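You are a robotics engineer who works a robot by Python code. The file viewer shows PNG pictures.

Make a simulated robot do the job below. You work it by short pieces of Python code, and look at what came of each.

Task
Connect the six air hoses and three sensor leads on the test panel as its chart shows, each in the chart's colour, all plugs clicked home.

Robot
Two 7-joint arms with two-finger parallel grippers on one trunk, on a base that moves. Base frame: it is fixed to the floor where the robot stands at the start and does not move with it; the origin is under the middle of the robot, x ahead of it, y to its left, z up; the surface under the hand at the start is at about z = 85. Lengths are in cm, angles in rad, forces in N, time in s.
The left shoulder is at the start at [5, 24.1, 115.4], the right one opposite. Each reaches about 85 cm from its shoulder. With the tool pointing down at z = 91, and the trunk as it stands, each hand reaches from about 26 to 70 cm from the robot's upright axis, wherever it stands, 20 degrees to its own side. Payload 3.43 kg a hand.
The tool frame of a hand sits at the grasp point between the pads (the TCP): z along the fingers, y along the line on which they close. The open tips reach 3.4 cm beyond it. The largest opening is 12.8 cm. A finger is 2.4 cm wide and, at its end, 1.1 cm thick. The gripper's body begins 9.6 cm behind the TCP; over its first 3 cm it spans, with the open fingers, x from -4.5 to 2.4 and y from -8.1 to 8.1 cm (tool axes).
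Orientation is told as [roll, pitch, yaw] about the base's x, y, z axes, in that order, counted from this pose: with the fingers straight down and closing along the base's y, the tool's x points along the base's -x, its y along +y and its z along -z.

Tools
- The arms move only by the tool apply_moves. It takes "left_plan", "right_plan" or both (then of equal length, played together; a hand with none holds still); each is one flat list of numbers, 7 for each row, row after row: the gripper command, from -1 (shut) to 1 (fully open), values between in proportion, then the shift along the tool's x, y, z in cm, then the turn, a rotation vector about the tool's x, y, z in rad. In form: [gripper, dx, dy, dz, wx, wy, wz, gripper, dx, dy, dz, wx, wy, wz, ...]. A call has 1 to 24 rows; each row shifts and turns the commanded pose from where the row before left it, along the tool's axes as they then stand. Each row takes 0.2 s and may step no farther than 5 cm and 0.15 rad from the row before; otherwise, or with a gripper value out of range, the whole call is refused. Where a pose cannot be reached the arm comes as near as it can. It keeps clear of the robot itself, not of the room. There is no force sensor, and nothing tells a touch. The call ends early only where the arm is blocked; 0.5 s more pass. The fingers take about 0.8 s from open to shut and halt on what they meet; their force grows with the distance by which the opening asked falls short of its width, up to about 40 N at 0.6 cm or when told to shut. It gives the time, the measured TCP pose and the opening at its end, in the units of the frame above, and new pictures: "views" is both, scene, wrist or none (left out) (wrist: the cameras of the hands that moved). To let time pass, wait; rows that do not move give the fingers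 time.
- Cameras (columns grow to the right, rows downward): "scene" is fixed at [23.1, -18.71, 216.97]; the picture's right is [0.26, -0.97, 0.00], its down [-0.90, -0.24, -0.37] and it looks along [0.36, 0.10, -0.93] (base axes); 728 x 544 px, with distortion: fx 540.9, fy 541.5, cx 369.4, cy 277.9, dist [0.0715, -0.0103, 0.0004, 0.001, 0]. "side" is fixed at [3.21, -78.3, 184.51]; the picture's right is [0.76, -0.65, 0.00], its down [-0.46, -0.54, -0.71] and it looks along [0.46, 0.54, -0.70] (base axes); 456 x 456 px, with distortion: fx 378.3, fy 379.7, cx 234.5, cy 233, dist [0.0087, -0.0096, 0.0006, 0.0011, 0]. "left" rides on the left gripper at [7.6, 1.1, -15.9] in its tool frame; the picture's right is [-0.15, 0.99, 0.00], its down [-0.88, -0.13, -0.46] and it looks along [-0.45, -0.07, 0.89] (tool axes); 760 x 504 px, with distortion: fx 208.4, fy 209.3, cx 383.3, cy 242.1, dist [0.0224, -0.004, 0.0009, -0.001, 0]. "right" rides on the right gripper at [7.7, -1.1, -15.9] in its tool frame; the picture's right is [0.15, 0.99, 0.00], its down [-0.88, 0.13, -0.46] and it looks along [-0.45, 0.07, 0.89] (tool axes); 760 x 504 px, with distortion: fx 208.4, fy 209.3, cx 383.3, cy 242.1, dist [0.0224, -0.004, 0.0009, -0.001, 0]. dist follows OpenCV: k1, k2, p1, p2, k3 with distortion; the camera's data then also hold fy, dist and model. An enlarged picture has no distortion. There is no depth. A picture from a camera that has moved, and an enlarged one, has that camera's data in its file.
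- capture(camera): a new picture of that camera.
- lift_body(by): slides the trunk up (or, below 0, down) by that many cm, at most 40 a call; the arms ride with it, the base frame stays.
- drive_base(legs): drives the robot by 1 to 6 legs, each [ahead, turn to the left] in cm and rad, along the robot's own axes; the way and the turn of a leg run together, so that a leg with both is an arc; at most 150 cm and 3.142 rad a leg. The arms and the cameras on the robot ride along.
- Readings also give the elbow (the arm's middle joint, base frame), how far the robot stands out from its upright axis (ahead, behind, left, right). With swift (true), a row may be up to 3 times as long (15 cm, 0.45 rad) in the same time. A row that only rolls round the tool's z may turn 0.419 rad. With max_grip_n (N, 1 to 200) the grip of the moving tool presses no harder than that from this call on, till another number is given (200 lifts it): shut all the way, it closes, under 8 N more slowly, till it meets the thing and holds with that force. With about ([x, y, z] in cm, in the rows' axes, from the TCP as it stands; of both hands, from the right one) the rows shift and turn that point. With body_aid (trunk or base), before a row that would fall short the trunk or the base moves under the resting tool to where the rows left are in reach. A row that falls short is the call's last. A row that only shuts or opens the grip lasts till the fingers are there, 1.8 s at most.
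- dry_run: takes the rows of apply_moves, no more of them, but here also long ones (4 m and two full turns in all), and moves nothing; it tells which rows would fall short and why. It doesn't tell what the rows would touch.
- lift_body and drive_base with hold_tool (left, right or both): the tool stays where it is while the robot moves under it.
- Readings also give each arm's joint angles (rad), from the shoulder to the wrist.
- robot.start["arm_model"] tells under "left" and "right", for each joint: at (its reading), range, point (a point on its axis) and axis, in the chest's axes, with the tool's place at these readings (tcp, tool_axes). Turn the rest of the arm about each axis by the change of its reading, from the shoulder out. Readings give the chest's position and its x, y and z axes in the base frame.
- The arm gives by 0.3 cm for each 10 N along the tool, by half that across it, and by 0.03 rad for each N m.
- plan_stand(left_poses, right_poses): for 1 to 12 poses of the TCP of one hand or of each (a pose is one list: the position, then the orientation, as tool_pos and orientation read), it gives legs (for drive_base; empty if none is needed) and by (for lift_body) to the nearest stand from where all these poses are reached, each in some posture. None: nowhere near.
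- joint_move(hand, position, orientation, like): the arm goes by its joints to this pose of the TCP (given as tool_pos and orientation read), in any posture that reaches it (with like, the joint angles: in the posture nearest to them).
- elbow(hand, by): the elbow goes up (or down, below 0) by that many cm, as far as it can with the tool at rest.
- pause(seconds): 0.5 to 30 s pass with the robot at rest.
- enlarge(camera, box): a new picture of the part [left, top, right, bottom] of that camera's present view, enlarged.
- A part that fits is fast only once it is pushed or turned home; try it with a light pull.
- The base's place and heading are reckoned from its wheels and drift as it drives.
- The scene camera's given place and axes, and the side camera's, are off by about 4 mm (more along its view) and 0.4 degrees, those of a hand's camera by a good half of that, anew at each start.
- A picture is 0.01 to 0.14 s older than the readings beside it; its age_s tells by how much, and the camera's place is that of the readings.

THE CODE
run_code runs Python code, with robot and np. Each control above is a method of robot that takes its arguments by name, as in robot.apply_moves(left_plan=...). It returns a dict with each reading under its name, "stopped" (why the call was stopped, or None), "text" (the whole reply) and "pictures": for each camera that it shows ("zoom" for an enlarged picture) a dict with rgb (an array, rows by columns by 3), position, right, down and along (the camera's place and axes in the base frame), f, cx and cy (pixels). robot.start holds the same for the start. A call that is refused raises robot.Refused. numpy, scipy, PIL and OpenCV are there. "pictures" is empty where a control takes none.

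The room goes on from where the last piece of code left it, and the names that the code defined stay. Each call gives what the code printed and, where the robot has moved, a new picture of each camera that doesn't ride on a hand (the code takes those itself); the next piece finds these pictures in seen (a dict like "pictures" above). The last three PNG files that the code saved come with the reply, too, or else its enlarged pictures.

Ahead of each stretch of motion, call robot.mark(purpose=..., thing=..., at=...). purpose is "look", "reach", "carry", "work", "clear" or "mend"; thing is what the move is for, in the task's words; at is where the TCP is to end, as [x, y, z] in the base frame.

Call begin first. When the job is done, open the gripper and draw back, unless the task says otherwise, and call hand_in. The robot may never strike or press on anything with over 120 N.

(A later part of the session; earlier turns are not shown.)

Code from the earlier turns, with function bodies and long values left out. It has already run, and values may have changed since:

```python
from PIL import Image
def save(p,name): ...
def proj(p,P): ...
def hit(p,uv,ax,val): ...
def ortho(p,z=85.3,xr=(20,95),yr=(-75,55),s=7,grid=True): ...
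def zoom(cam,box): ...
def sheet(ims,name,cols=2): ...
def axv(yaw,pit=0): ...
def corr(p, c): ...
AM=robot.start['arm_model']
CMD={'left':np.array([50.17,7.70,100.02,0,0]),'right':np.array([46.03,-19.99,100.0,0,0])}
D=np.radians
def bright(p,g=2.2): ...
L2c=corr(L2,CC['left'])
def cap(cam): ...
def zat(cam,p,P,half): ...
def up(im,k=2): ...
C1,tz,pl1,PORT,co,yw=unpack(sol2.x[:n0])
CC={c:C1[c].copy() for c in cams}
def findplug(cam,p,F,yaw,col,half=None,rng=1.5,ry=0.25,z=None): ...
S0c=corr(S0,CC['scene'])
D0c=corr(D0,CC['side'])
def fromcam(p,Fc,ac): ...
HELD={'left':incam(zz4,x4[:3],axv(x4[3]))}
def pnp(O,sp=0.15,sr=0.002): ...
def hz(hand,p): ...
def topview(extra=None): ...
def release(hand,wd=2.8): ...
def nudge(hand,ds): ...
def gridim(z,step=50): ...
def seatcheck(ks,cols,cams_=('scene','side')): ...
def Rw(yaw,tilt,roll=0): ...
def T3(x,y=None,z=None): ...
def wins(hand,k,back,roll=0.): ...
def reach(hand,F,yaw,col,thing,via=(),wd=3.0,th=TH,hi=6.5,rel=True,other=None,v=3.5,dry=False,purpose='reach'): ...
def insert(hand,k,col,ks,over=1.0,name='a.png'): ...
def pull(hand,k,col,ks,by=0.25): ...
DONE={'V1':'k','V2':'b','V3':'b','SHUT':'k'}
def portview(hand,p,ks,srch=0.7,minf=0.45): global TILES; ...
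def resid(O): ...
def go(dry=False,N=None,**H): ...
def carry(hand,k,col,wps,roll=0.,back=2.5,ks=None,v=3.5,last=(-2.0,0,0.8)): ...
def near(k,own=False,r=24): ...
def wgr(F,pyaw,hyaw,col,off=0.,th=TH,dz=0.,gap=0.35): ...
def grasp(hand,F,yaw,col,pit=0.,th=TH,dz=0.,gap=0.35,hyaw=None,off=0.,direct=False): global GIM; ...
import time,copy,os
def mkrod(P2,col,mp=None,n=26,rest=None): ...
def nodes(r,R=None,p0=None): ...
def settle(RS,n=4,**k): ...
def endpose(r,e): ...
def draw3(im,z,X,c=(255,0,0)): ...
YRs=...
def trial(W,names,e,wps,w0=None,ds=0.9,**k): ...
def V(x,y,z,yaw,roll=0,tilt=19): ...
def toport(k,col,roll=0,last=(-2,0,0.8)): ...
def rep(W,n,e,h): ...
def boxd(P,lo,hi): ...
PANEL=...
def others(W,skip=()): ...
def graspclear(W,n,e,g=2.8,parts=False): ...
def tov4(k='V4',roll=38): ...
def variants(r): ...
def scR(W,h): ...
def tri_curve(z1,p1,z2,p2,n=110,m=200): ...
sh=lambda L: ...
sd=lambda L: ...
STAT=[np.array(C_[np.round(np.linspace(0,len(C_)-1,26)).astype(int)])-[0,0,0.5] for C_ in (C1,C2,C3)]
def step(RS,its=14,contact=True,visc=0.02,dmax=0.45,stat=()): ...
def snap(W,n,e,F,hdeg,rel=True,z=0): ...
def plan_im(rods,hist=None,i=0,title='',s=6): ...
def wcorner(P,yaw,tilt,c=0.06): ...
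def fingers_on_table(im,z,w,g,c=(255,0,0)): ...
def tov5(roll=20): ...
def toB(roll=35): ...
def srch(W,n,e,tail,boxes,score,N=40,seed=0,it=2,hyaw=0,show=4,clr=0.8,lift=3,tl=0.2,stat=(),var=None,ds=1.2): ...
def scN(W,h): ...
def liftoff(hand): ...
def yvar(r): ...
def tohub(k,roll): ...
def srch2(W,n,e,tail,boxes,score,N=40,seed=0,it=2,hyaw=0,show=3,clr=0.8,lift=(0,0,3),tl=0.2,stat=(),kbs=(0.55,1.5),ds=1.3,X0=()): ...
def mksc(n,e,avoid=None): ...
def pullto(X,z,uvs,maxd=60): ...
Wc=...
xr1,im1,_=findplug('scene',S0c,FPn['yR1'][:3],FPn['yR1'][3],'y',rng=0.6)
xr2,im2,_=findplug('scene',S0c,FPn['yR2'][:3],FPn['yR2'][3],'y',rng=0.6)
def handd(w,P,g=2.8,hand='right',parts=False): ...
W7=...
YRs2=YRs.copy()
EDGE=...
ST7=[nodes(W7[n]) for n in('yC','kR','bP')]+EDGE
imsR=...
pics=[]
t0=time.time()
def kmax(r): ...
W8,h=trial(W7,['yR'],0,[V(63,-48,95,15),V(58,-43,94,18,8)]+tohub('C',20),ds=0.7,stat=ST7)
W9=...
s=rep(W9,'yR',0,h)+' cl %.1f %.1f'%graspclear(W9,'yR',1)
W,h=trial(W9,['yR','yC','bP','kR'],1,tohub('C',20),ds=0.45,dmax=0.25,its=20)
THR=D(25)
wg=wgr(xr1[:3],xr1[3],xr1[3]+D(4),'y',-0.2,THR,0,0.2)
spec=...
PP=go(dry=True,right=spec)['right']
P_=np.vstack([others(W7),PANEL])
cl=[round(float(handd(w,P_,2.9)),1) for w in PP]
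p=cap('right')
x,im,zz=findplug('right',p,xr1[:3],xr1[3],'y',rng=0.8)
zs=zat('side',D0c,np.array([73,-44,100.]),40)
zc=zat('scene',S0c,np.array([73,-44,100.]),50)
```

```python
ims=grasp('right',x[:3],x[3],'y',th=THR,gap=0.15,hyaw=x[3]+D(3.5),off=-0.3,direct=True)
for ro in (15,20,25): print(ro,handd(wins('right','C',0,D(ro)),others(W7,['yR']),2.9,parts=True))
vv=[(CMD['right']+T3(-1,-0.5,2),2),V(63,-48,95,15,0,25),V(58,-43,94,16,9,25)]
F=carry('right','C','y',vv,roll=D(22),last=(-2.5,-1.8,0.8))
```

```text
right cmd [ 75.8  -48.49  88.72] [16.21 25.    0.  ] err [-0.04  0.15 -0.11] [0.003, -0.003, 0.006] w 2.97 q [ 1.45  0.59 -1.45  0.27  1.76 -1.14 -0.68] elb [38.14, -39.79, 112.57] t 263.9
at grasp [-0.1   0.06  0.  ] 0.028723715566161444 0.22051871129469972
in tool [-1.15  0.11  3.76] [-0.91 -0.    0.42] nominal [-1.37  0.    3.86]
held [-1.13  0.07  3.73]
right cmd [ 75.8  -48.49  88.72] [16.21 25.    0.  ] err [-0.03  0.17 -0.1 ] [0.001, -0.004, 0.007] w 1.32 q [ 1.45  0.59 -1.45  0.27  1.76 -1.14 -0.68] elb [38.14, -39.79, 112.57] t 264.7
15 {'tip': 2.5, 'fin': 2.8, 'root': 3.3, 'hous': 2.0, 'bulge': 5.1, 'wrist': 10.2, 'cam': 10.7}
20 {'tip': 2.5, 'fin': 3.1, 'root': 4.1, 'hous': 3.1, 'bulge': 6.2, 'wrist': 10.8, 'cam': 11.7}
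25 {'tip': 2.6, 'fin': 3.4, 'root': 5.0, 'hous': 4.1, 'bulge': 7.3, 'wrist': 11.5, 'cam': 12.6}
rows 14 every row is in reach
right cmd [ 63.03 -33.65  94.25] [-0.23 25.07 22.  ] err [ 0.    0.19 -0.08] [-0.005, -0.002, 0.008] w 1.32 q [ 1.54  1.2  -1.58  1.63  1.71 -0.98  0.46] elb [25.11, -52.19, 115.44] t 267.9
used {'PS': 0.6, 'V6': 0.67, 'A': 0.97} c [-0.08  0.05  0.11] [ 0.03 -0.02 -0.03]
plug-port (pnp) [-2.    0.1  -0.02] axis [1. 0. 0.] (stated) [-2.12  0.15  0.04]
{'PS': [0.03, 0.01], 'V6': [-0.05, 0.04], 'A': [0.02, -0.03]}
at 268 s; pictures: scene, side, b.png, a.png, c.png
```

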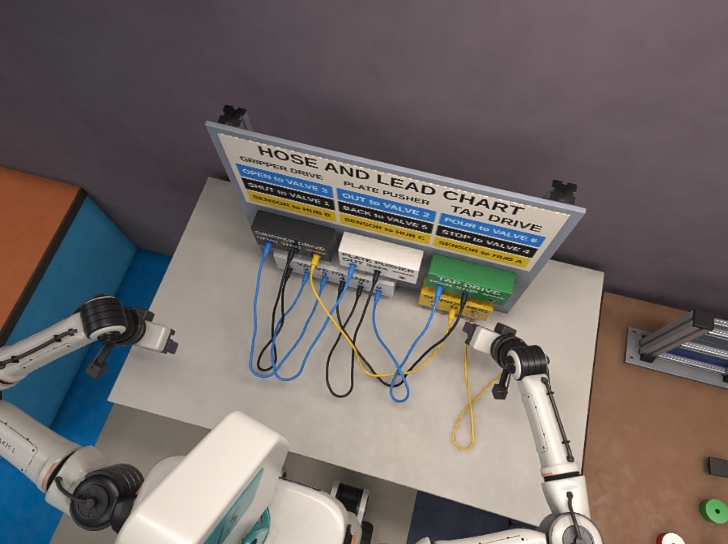

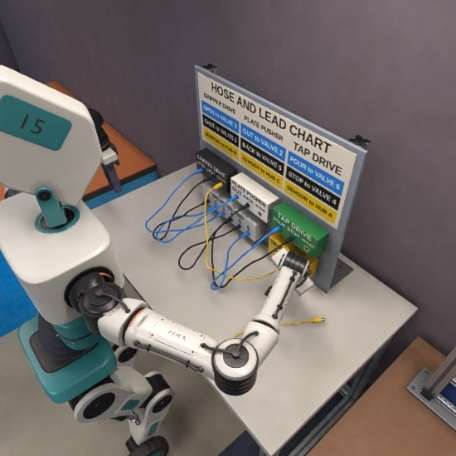

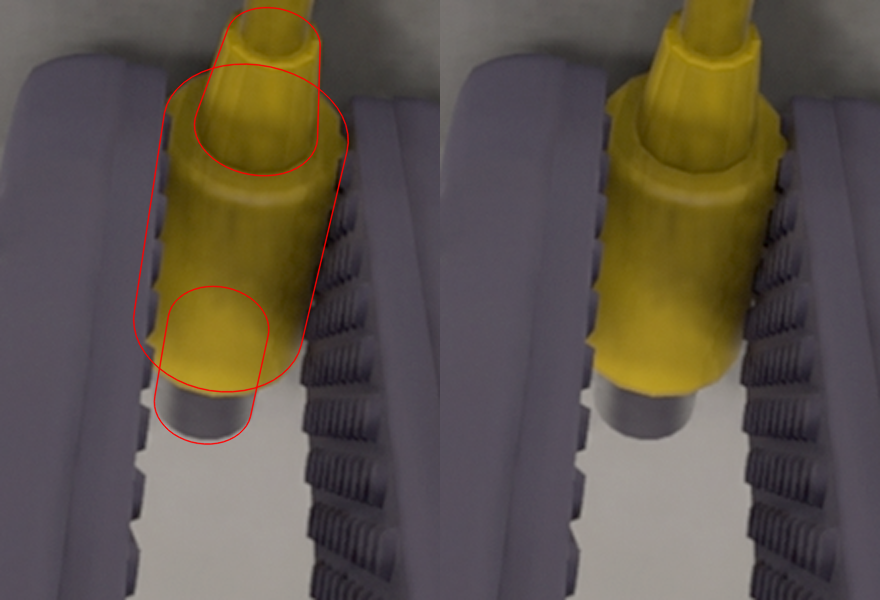

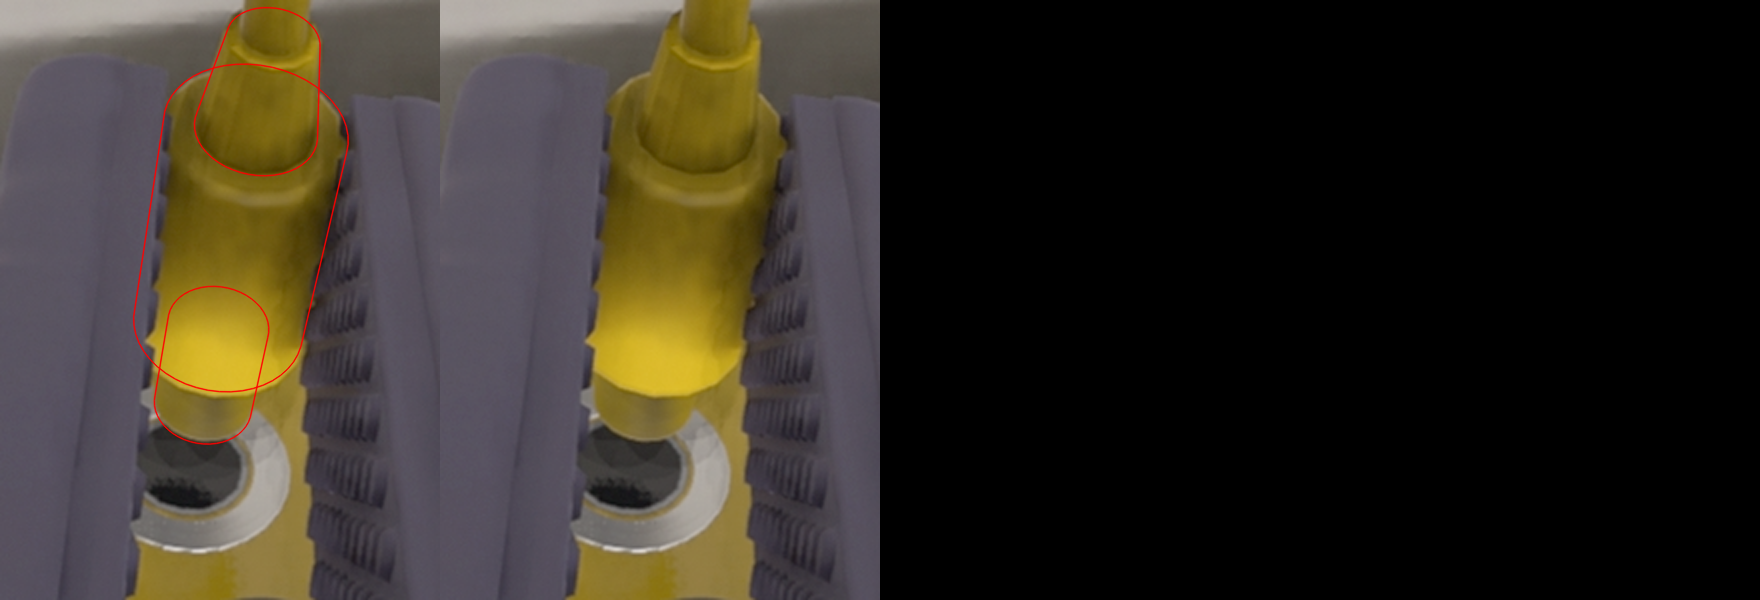

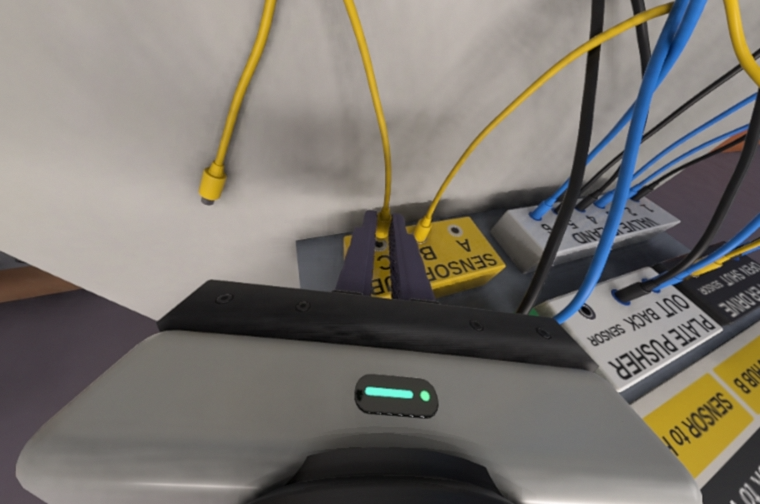

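```python
def ringcheck(hand,k,col,c):
    p=cap(hand); zh=corr(hz(hand,p),c); Fh,ah=fromcam(zh,*HELD[hand]); u,v=proj(zh,Fh-0.3*ah); u=int(u)-110; v=int(v)-120
    im=up(bright(zh,1.4)[v:v+300,u:u+220],3); zu=dict(zh); zu['f']*=3; zu['cx']=(zh['cx']-u)*3+1; zu['cy']=(zh['cy']-v)*3+1; t=np.linspace(0,2*np.pi,60)
    for r_ in (0.5,0.92): draw3(im,zu,PORT[k]+np.stack([0*t,r_*np.cos(t),r_*np.sin(t)],1),(255,0,0))
    return im
p=cap('right'); O,_=portview('right',p,near('C',True,30),0.5,minf=0.3); c=pnp(O); print({k:O[k][2] for k in O},c); resid(O)
print(fromcam(corr(p,c),*HELD['right'])[0]-PORT['C']); Image.fromarray(ringcheck('right','C','y',c)).save('a.png')
```

```text
{'OUT': 0.46, 'BACK': 0.64, 'PS': 0.6, 'V5': 0.38, 'V6': 0.67, 'A': 0.97, 'B': 0.4, 'C': 0.39} [-0.11  0.06  0.07  0.   -0.   -0.  ]
{'OUT': [0.0, -0.01], 'BACK': [-0.01, -0.0], 'PS': [0.04, 0.02], 'V5': [-0.04, 0.03], 'V6': [-0.03, 0.03], 'A': [0.0, -0.03], 'B': [-0.02, 0.02], 'C': [0.05, -0.05]}
[-2.02  0.05  0.01]
at 268 s; pictures: a.png
```

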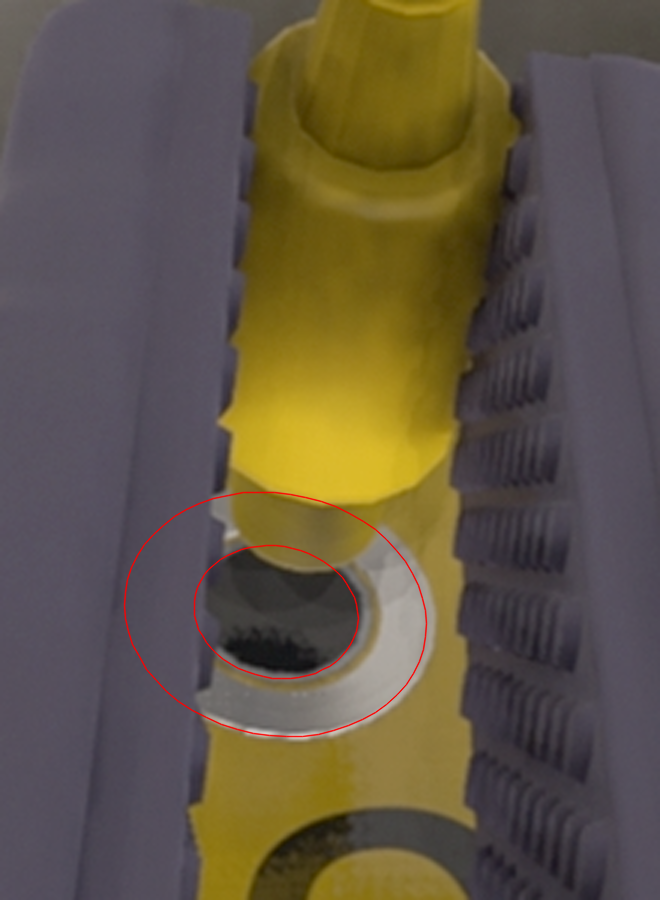

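```python
PORT['C']=PORT['C']+[0,0.035,-0.01]; nudge('right',0.02)
def finish(hand,k,col,over=1.0,lim=-0.11,r_=30):
    ks=near(k,False,r_); r=insert(hand,k,col,ks,over=over)
    if r is False or r<lim: raise RuntimeError('not seated')
    d,i=pull(hand,k,col,ks)
    if d<r-0.08: raise RuntimeError('came out in the pull')
    DONE[k]=col
finish('right','C','y',over=0.9)
pd_=cap('side'); xk,im,zz=findplug('side',D0c,hit(pd_,(322,319),2,85.8),D(-45),'y',rng=2.0,ry=0.35); p=cap('right'); xk2,im2,zz=findplug('right',p,xk[:3],xk[3],'y',rng=0.6); sheet([im,im2],'b.png',2)
```

```text
offset [ 1.99 -0.05 -0.  ]
right cmd [ 64.57 -33.7   94.25] [-0.23 25.07 22.  ] err [-0.21  0.17 -0.06] [-0.005, 0.002, -0.002] w 1.32 q [ 1.54  1.16 -1.57  1.57  1.72 -0.99  0.46] elb [26.0, -51.68, 114.7] t 269.2
entered [-0.75 -0.02  0.03]
right cmd [ 65.92 -33.7   94.25] [-0.23 25.07 22.  ] err [-0.98  0.09 -0.01] [-0.002, 0.021, 0.01] w 1.32 q [ 1.54  1.12 -1.56  1.5   1.75 -1.02  0.42] elb [27.19, -51.0, 115.26] t 270.3
plug-port [-0.1  -0.04  0.06] on axis [-0.033, -0.009, 0.0]
right cmd [ 64.77 -33.7   94.25] [-0.23 25.07 22.  ] err [ 0.11  0.16 -0.06] [-0.006, -0.002, 0.0] w 1.32 q [ 1.58  1.15 -1.62  1.55  1.74 -0.98  0.44] elb [26.46, -51.69, 115.31] t 271.3
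plug-port [-0.13 -0.04  0.06] on axis [-0.053, -0.007, 0.0]
side plug [ 63.85 -46.99  85.8 ] -40.6 res 0.15
right plug [ 63.73 -47.07  85.8 ] -40.9 res 1.26
at 271 s; pictures: scene, side, a.png, b.png
```

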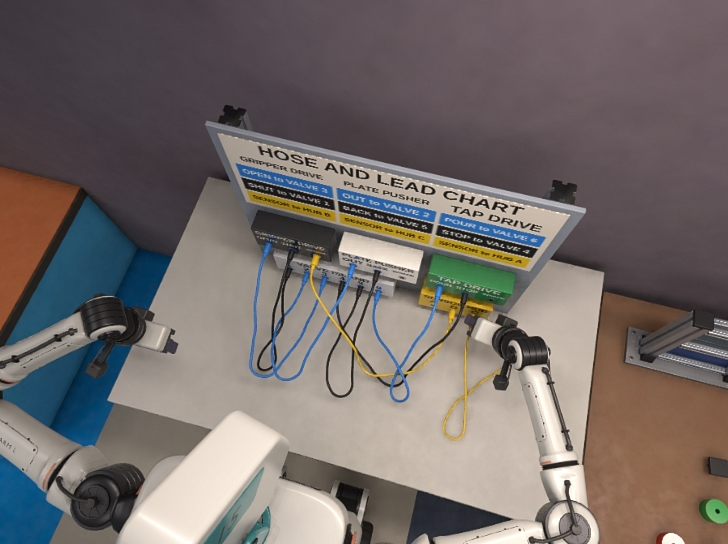

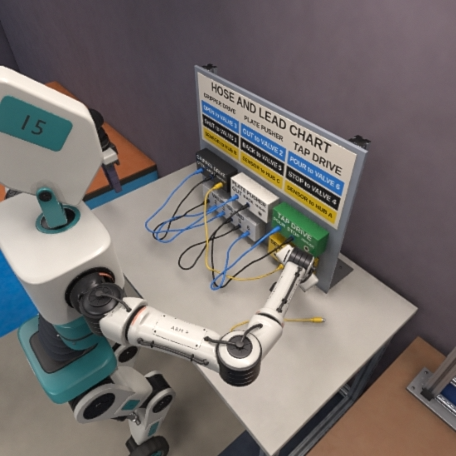

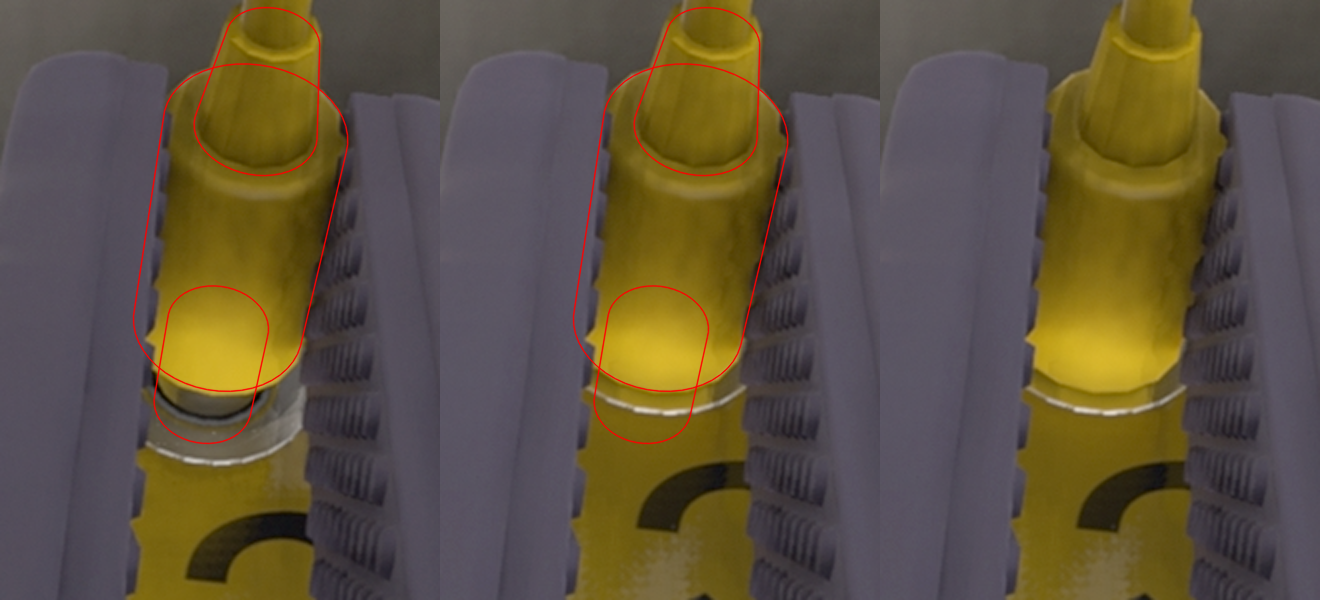

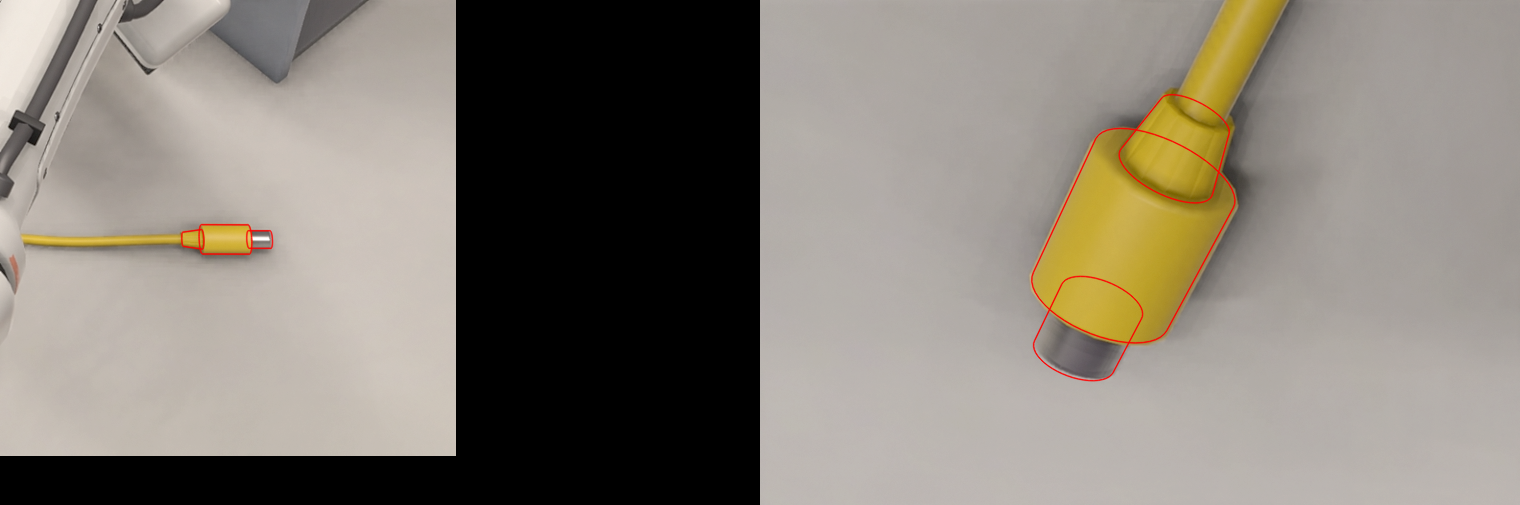

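```python
via=[V(61.5,-41,96.5,-18,10,22)]
PP=reach('right',xk[:3],xk[3],'y','yellow plug',via=via,wd=2.9,hi=5.2,dry=True)['right']; P_=np.vstack([others(W8),PANEL]); cl=[round(float(handd(w,P_,2.9)),1) for w in PP]; print(cl)
reach('right',xk[:3],xk[3],'y','yellow sensor lead plug (for the plate pusher SENSOR)',via=via,wd=2.9,hi=5.2)
p=cap('right'); x,im,zz=findplug('right',p,xk[:3],xk[3],'y',rng=0.8); Image.fromarray(im).save('a.png'); save(p,'b.png')
FIX={'scene':cap('scene'),'side':cap('side')}; sheet(seatcheck(['B','C','GS'],'yyy'),'c.png',4)
```

```text
rows 11 every row is in reach
[0.9, 1.5, 2.2, 2.7, 3.2, 4.5, 4.6, 3.8, 3.6, 3.4, 3.1]
right cmd [ 64.77 -33.7   94.25] [-0.23 25.07 22.  ] err [-0.17  0.2   0.03] [-0.006, -0.004, -0.002] w 2.91 q [ 1.58  1.15 -1.62  1.56  1.74 -0.97  0.45] elb [26.35, -51.6, 115.56] t 272.2
right cmd [ 61.88 -45.3   92.04] [-40.63  19.     0.  ] err [0.03 0.07 0.13] [-0.004, 0.0, 0.005] w 2.91 q [ 1.7   1.09 -1.77  1.52  1.33 -1.36  1.17] elb [27.95, -50.42, 116.87] t 274.7
right plug [ 63.78 -47.02  85.8 ] -40.9 res 0.37
B scene [ 0.02 -0.02  0.  ] 0.2
B side [0.08 0.11 0.  ] 0.16
C scene [0.01 0.04 0.  ] 0.18
C side [0.12 0.03 0.  ] 0.18
GS scene [ 0.01 -0.01  0.  ] 0.35
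GS side [-0.02  0.04  0.  ] 0.53
at 275 s; pictures: scene, side, a.png, b.png, c.png
```

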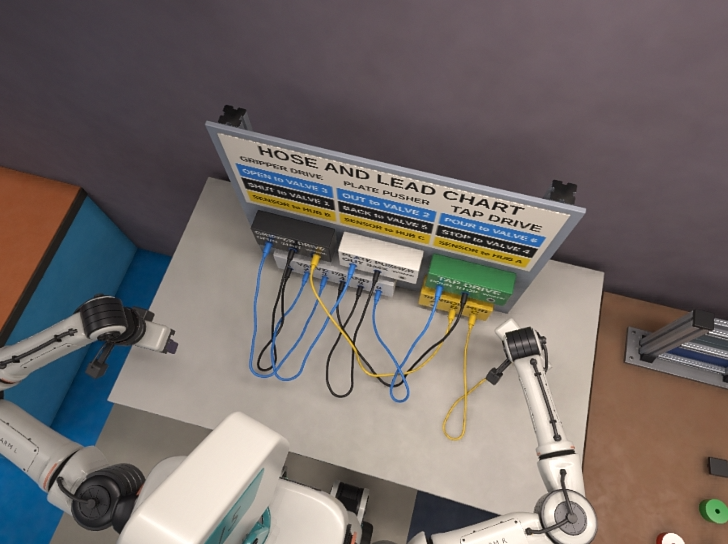

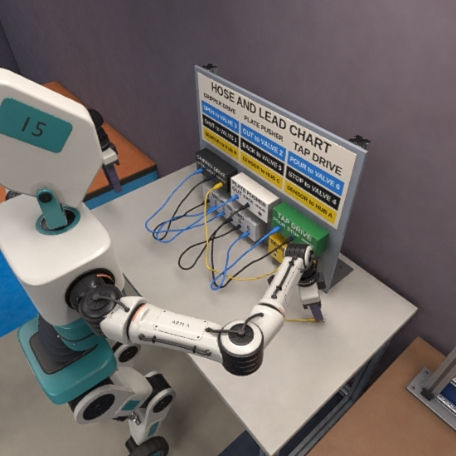

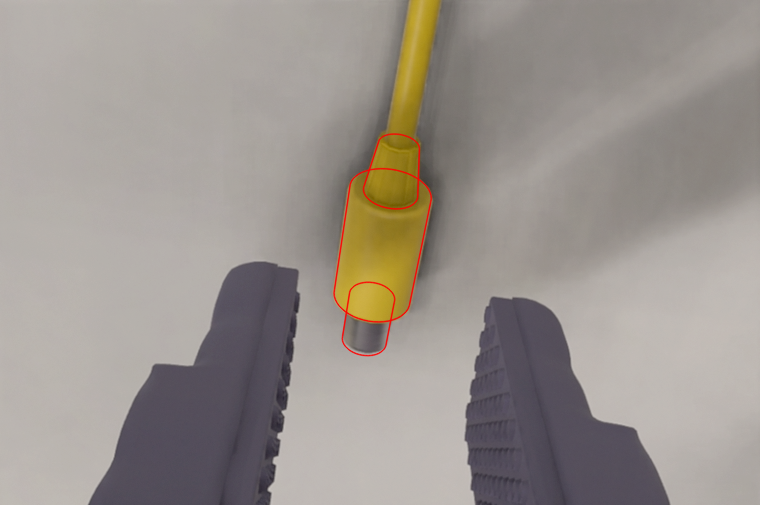

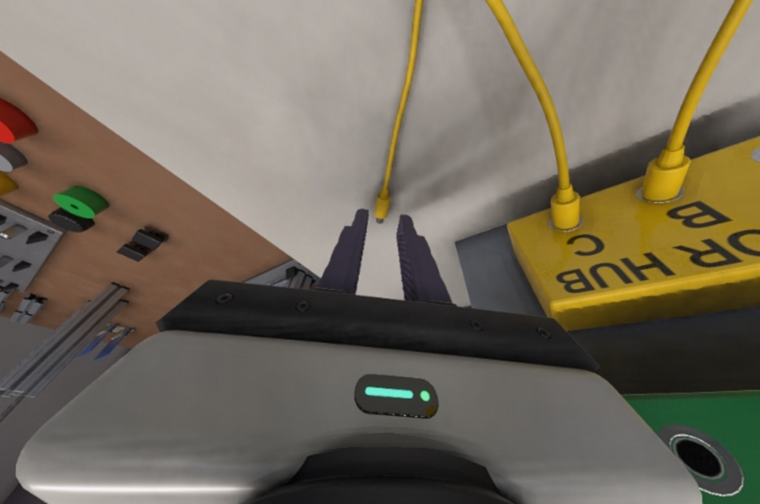

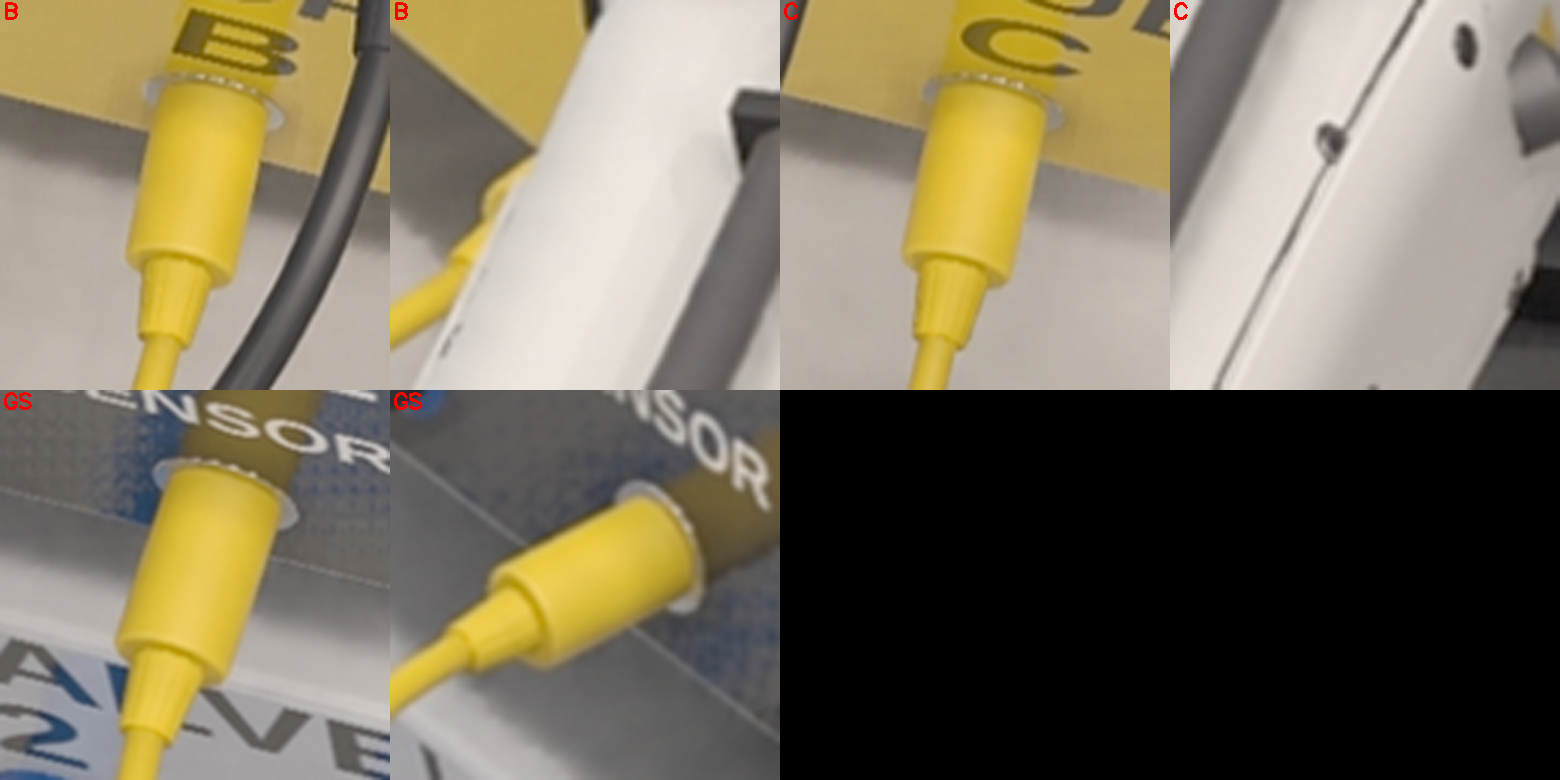

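```python
ims=grasp('right',x[:3],x[3],'y')
F=carry('right','PS','y',[(CMD['right']+T3(-0.5,0,3),2),V(56,-42,104,-35),V(53,-26,112,-10)],last=(-2.5,-0.5,1.3),v=3.2)
```

```text
right cmd [ 61.82 -45.33  88.74] [-40.88  19.     0.  ] err [0.02 0.14 0.12] [-0.002, -0.001, 0.002] w 2.91 q [ 1.63  1.08 -1.78  1.51  1.29 -1.29  1.21] elb [28.11, -50.3, 115.71] t 275.8
at grasp [-0.04  0.13  0.  ] 0.2102334783107168 0.33850701890994667
in tool [-1.45 -0.02  3.62] [-0.94 -0.    0.33] nominal [-1.49  0.    3.62]
held [-1.46  0.07  3.64]
right cmd [ 61.82 -45.33  88.74] [-40.88  19.     0.  ] err [0.02 0.15 0.11] [-0.002, -0.001, 0.002] w 1.32 q [ 1.63  1.08 -1.78  1.51  1.29 -1.29  1.21] elb [27.83, -50.28, 115.4] t 276.6
rows 21 every row is in reach
right cmd [ 63.18 -14.26 107.02] [-0.23 19.19  0.  ] err [ 0.02  0.29 -0.  ] [-0.005, -0.002, 0.006] w 1.32 q [ 1.88  0.53 -1.56  1.53  1.54 -1.56  0.99] elb [38.45, -38.05, 123.55] t 281.1
used {'GS': 0.67, 'OUT': 0.67, 'BACK': 0.47, 'PS': 0.62, 'POUR': 0.65, 'STOP': 0.64, 'TS': 1.0, 'V2': 0.68, 'V3': 0.68, 'V4': 0.68, 'V6': 0.67, 'A': 0.97, 'B': 0.49, 'C': 0.61} c [-0.03  0.01  0.11] [0.02 0.   0.05]
plug-port (pnp) [-2.13  0.17  0.02] axis [1. 0. 0.] (stated) [-2.21  0.19  0.09]
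{'GS': [-0.0, 0.01], 'OUT': [0.03, -0.01], 'BACK': [-0.01, 0.0], 'PS': [-0.0, -0.01], 'POUR': [-0.0, 0.01], 'STOP': [0.02, 0.02], 'TS': [-0.02, -0.03], 'V2': [0.0, 0.0], 'V3': [0.0, -0.0], 'V4': [-0.03, 0.01], 'V6': [-0.0, 0.0], 'A': [-0.01, -0.05], 'B': [0.02, 0.01], 'C': [0.02, 0.05]}
at 282 s; pictures: scene, side, b.png, a.png, c.png
```

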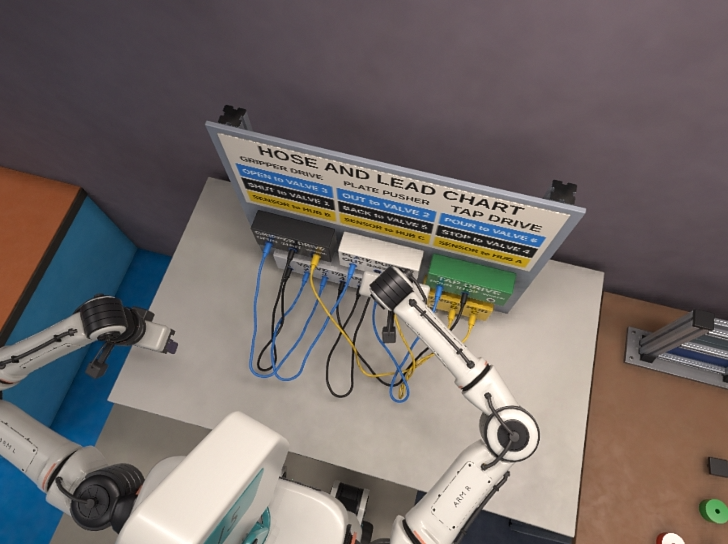

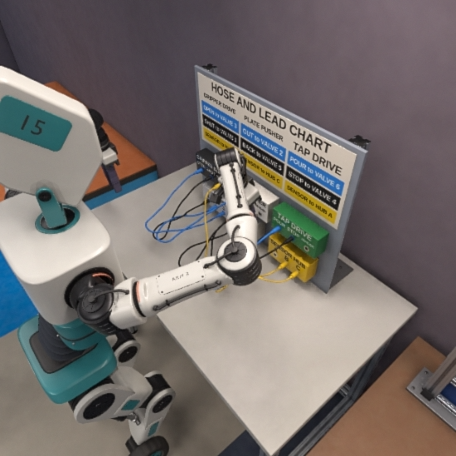

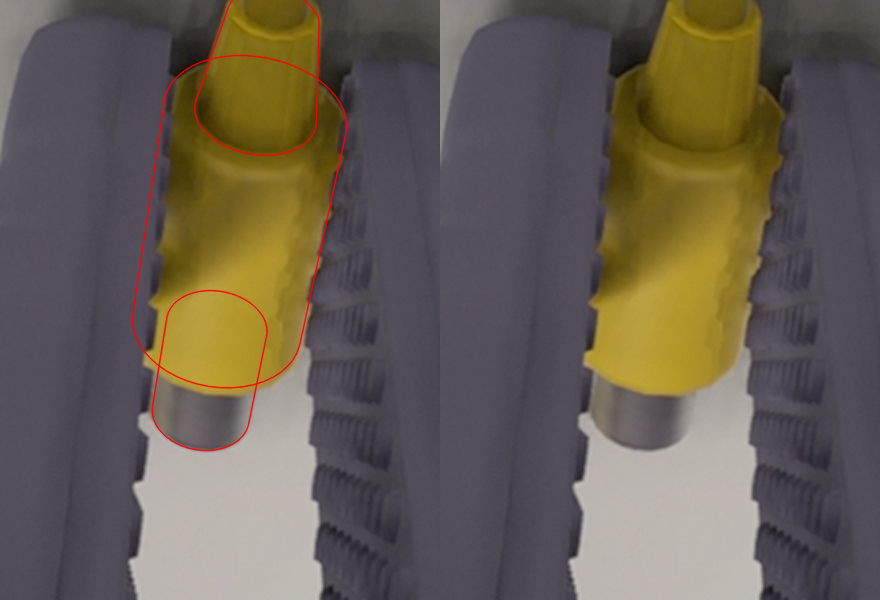

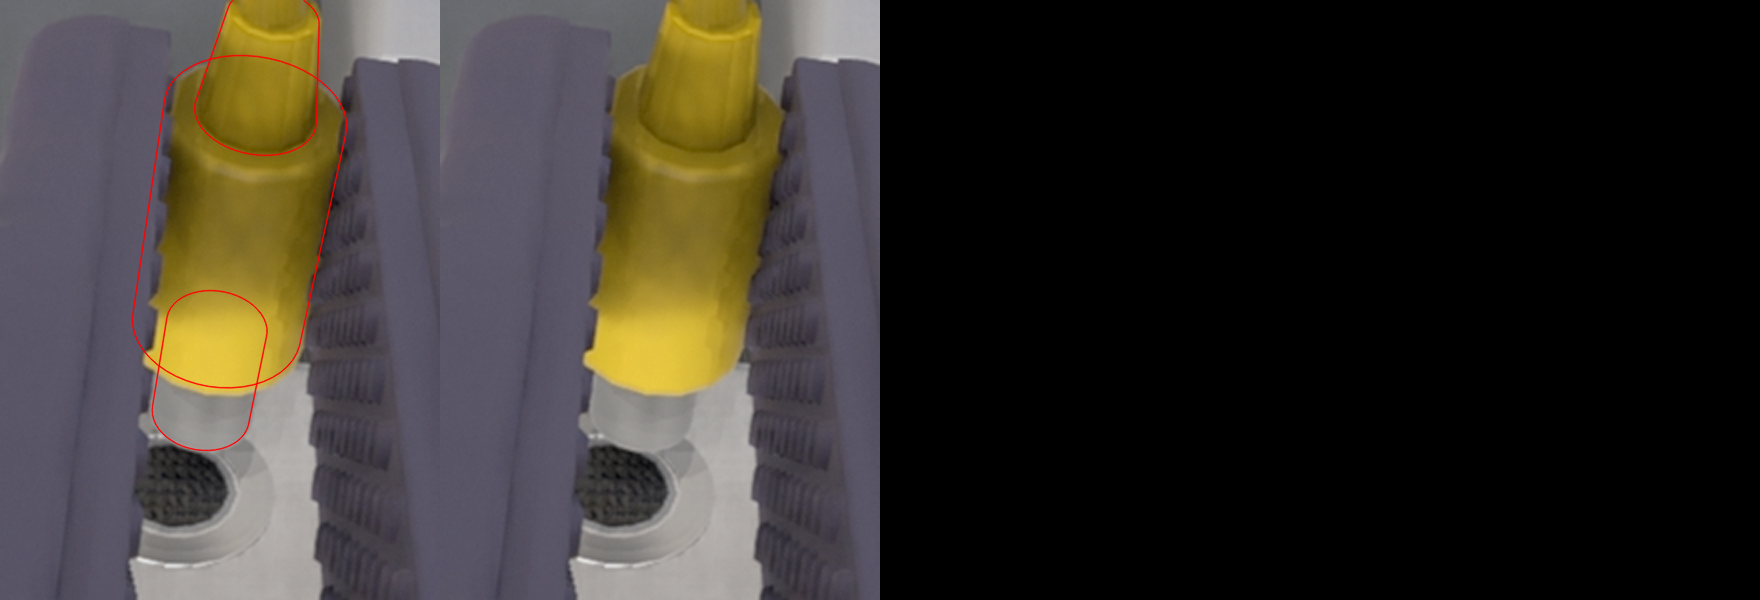

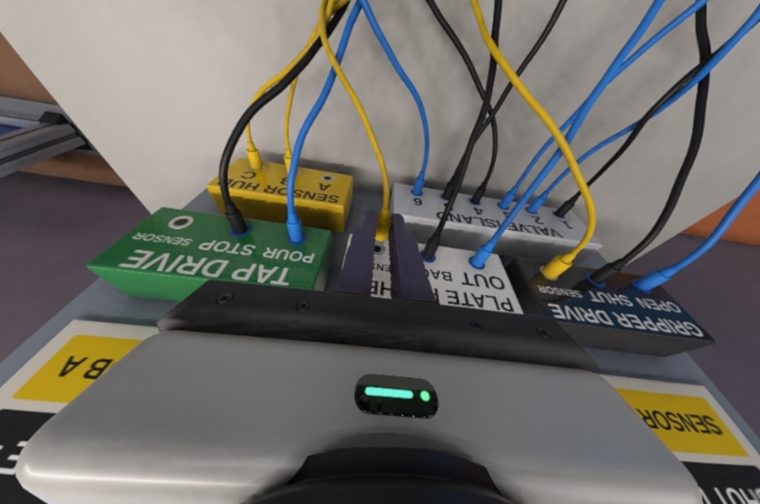

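```python
nudge('right',0.05); PORT['A']=PORT['A']+[0,0,-0.03]; PORT['TS']=PORT['TS']+[0,-0.01,-0.015]
finish('right','PS','y',over=0.9,r_=24)
top=topview(); Image.fromarray(top).save('b.png'); print(DONE)
z2=zat('scene',S0c,np.array([54,-22,92.]),90); z1=zat('side',D0c,np.array([55,-24,93.]),55); sheet([gridim(z2),gridim(z1)],'c.png',2)
```

```text
offset [ 2.11 -0.16 -0.04]
right cmd [ 64.84 -14.42 106.98] [-0.23 19.19  0.  ] err [-0.31  0.15 -0.01] [-0.006, 0.001, 0.006] w 1.32 q [ 1.87  0.5  -1.56  1.45  1.54 -1.56  0.95] elb [38.66, -37.39, 123.37] t 286.3
entered [-0.67  0.03 -0.02]
right cmd [ 66.19 -14.42 106.98] [-0.23 19.19  0.  ] err [-0.91  0.25  0.08] [-0.006, 0.025, 0.004] w 1.32 q [ 1.86  0.47 -1.56  1.38  1.55 -1.57  0.91] elb [39.09, -36.4, 123.32] t 287.6
plug-port [-0.01  0.02 -0.02] on axis [-0.029, 0.021, 0.0]
right cmd [ 65.04 -14.42 106.98] [-0.23 19.19  0.  ] err [ 0.14  0.37 -0.01] [-0.002, -0.009, 0.0] w 1.32 q [ 1.86  0.5  -1.56  1.44  1.52 -1.55  0.95] elb [38.94, -37.01, 123.36] t 288.6
plug-port [-0.04  0.02 -0.03] on axis [-0.068, 0.021, 0.0]
{'V1': 'k', 'V2': 'b', 'V3': 'b', 'SHUT': 'k', 'OPEN': 'b', 'OUT': 'b', 'V6': 'b', 'POUR': 'b', 'STOP': 'k', 'V4': 'k', 'V5': 'k', 'BACK': 'k', 'B': 'y', 'GS': 'y', 'C': 'y', 'PS': 'y'}
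at 289 s; pictures: scene, side, a.png, b.png, c.png
```

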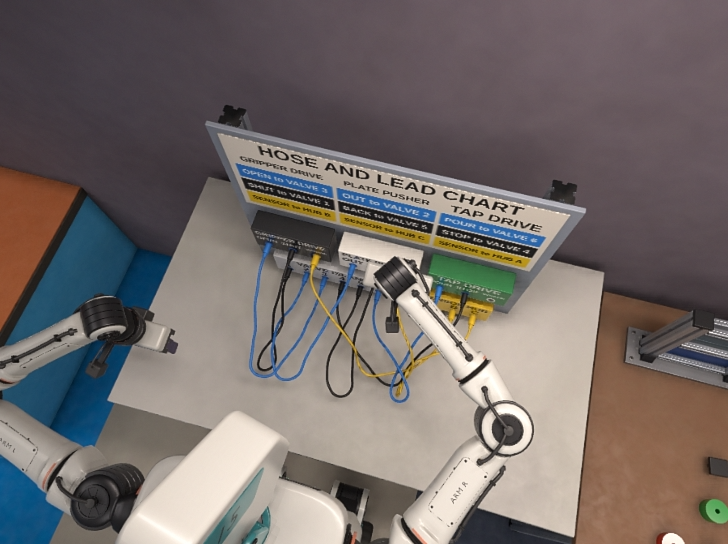

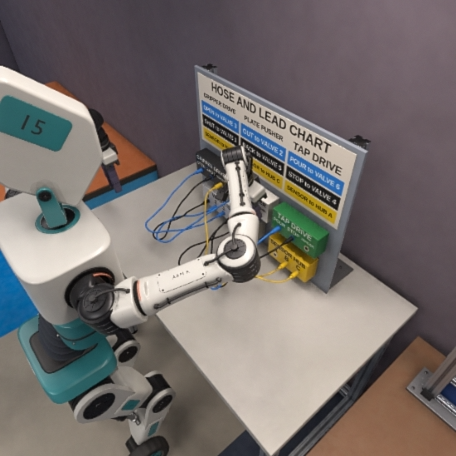

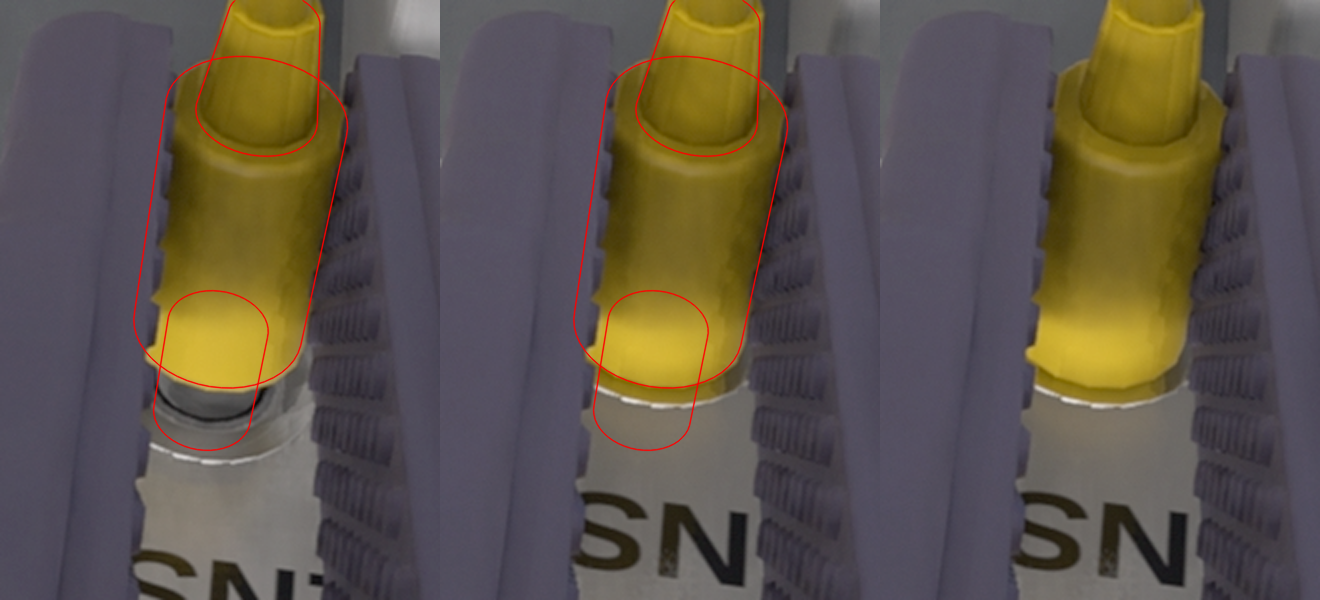

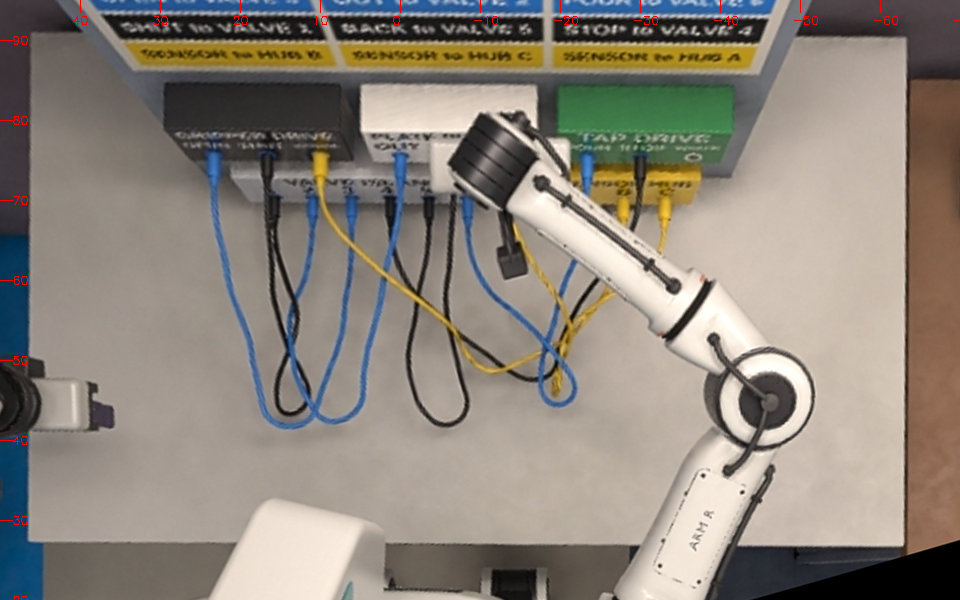

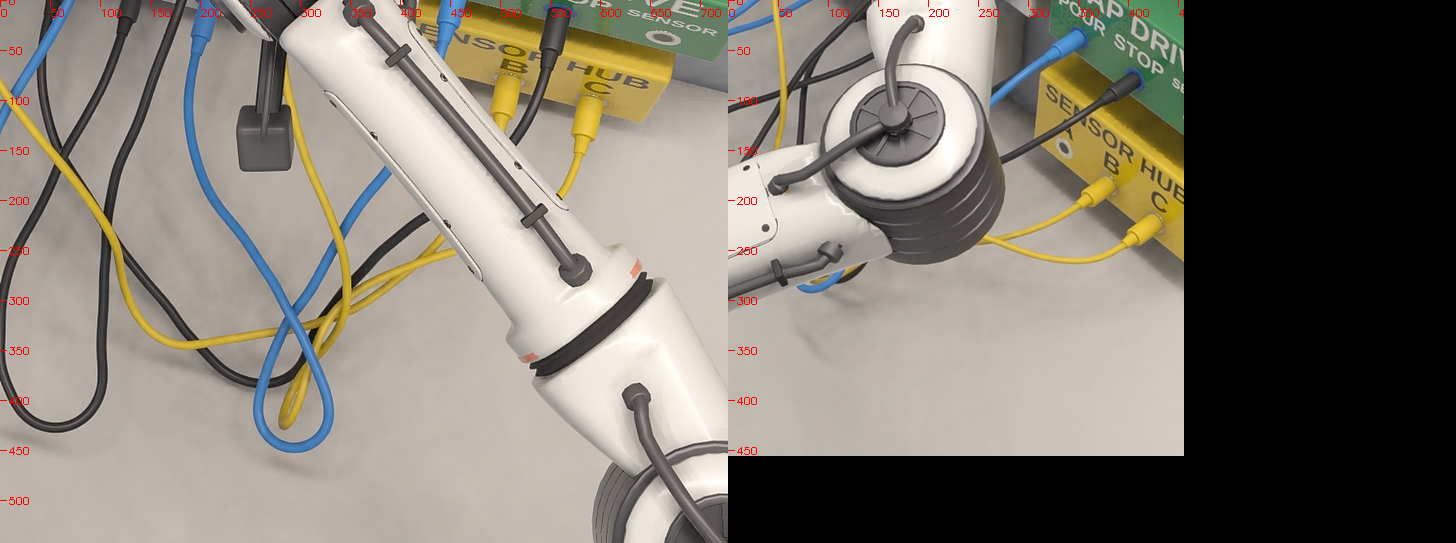

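```python
big=[(k,np.round(v['position']).tolist(),v['rgb'].shape,round(v['f'])) for k,v in globals().items() if isinstance(v,dict) and 'rgb' in v and v['position'][0]>70]; print(big)
im=ortho(L2c,85.35,(68,98),(-50,15),14); sheet([bright(L2c,1.6),(255*(im/255.)**0.6).astype(np.uint8)],'a.png',2)
print(AM['right'])
zs=corr(zoom('side',[20,290,260,456]),CC['side']); Image.fromarray(gridim(zs)).save('b.png')
```

```text
[('L2', [80.0, 39.0, 117.0], (504, 760, 3), 208), ('zb1', [80.0, 39.0, 117.0], (505, 760, 3), 1076), ('zb2', [80.0, 39.0, 117.0], (505, 760, 3), 502), ('zb3', [80.0, 39.0, 117.0], (505, 760, 3), 614), ('zw', [80.0, 39.0, 117.0], (505, 760, 3), 1063), ('L2c', [79.0, 38.0, 117.0], (504, 760, 3), 208), ('zwc', [79.0, 38.0, 117.0], (505, 760, 3), 1063)]
{'at': [1.35176, 0.78976, -1.02364, 2.03645, 1.60553, -1.98776, 1.21073], 'range': [[-1.15192, 2.96706], [-0.40143, 2.56563], [-2.56563, 2.56563], [0.03491, 2.51327], [-2.86234, 2.86234], [-2.00713, 2.00713], [-3.00197, 3.00197]], 'point': [[5.0, -17.67, 0.0], [5.0, -24.11, 0.0], [11.39, -30.72, -1.42], [27.71, -44.93, -3.99], [32.66, -37.44, -0.04], [39.22, -19.98, 8.21], [39.22, -19.98, 2.71]], 'axis': [[0.0, -1.0, 0.0], [-0.2173, 0.0, -0.9761], [0.6872, -0.7102, -0.153], [-0.1751, -0.3663, 0.9139], [0.3215, 0.8561, 0.4047], [0.9361, -0.3518, 0.0004], [0.0003, -0.0004, -1.0]], 'slides': [False, False, False, False, False, False, False], 'tcp': [39.23, -19.99, -15.39], 'tool_axes': [[-1.0, -0.0006, -0.0003], [-0.0006, 1.0, -0.0004], [0.0003, -0.0004, -1.0]]}
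at 289 s; pictures: a.png, b.png
```

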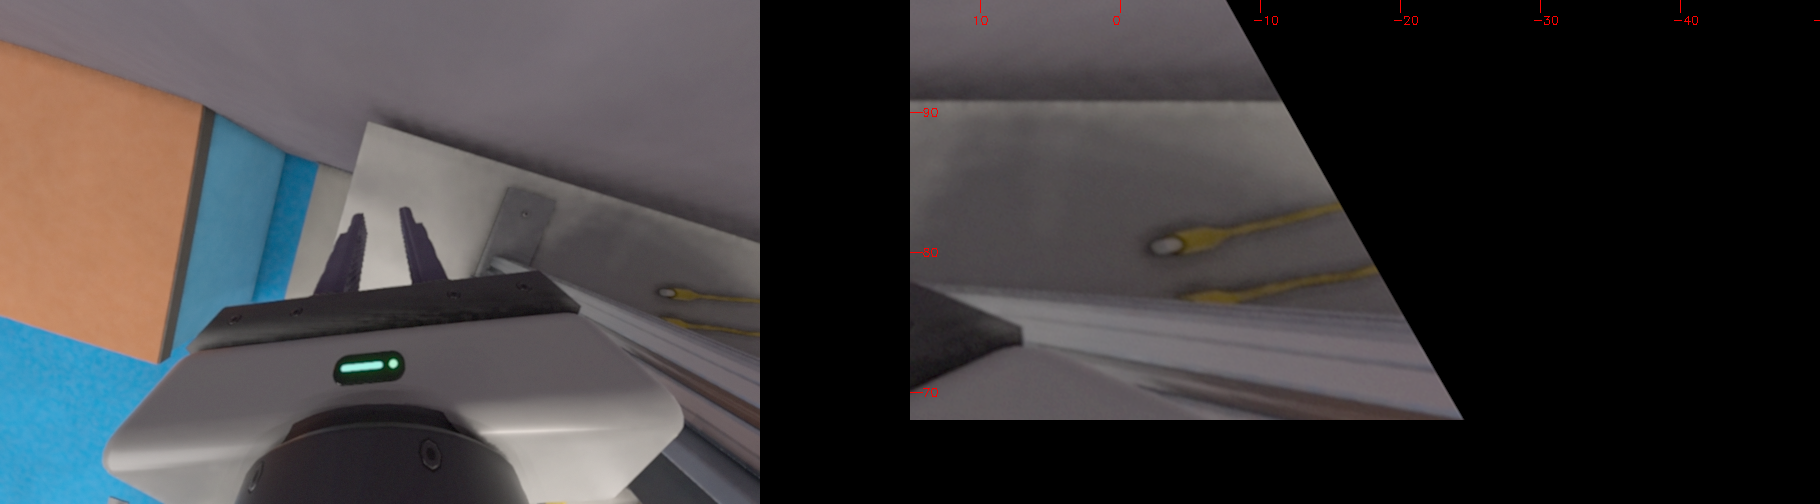

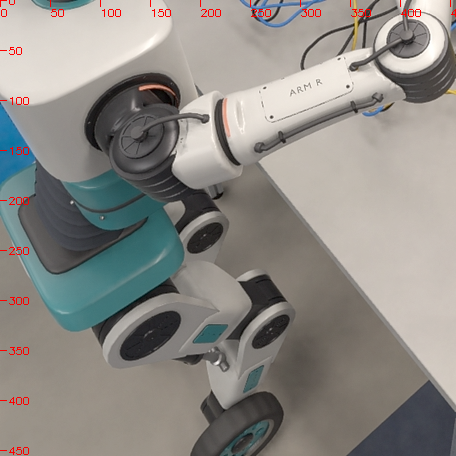

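```python
za=corr(zoom('side',[240,300,456,456]),CC['side']); zb=corr(zoom('scene',[400,454,620,544]),CC['scene']); pl=cap('left'); zc=corr(zoom('left',[130,0,370,130]),CC['left'])
g2=lambda z:gridim(dict(z,rgb=(255*(z['rgb']/255.)**0.7).astype(np.uint8)))
Image.fromarray(g2(za)).save('a.png'); Image.fromarray(g2(zb)).save('b.png'); Image.fromarray(g2(zc)).save('c.png')
```

```text
at 289 s; pictures: a.png, b.png, c.png
```

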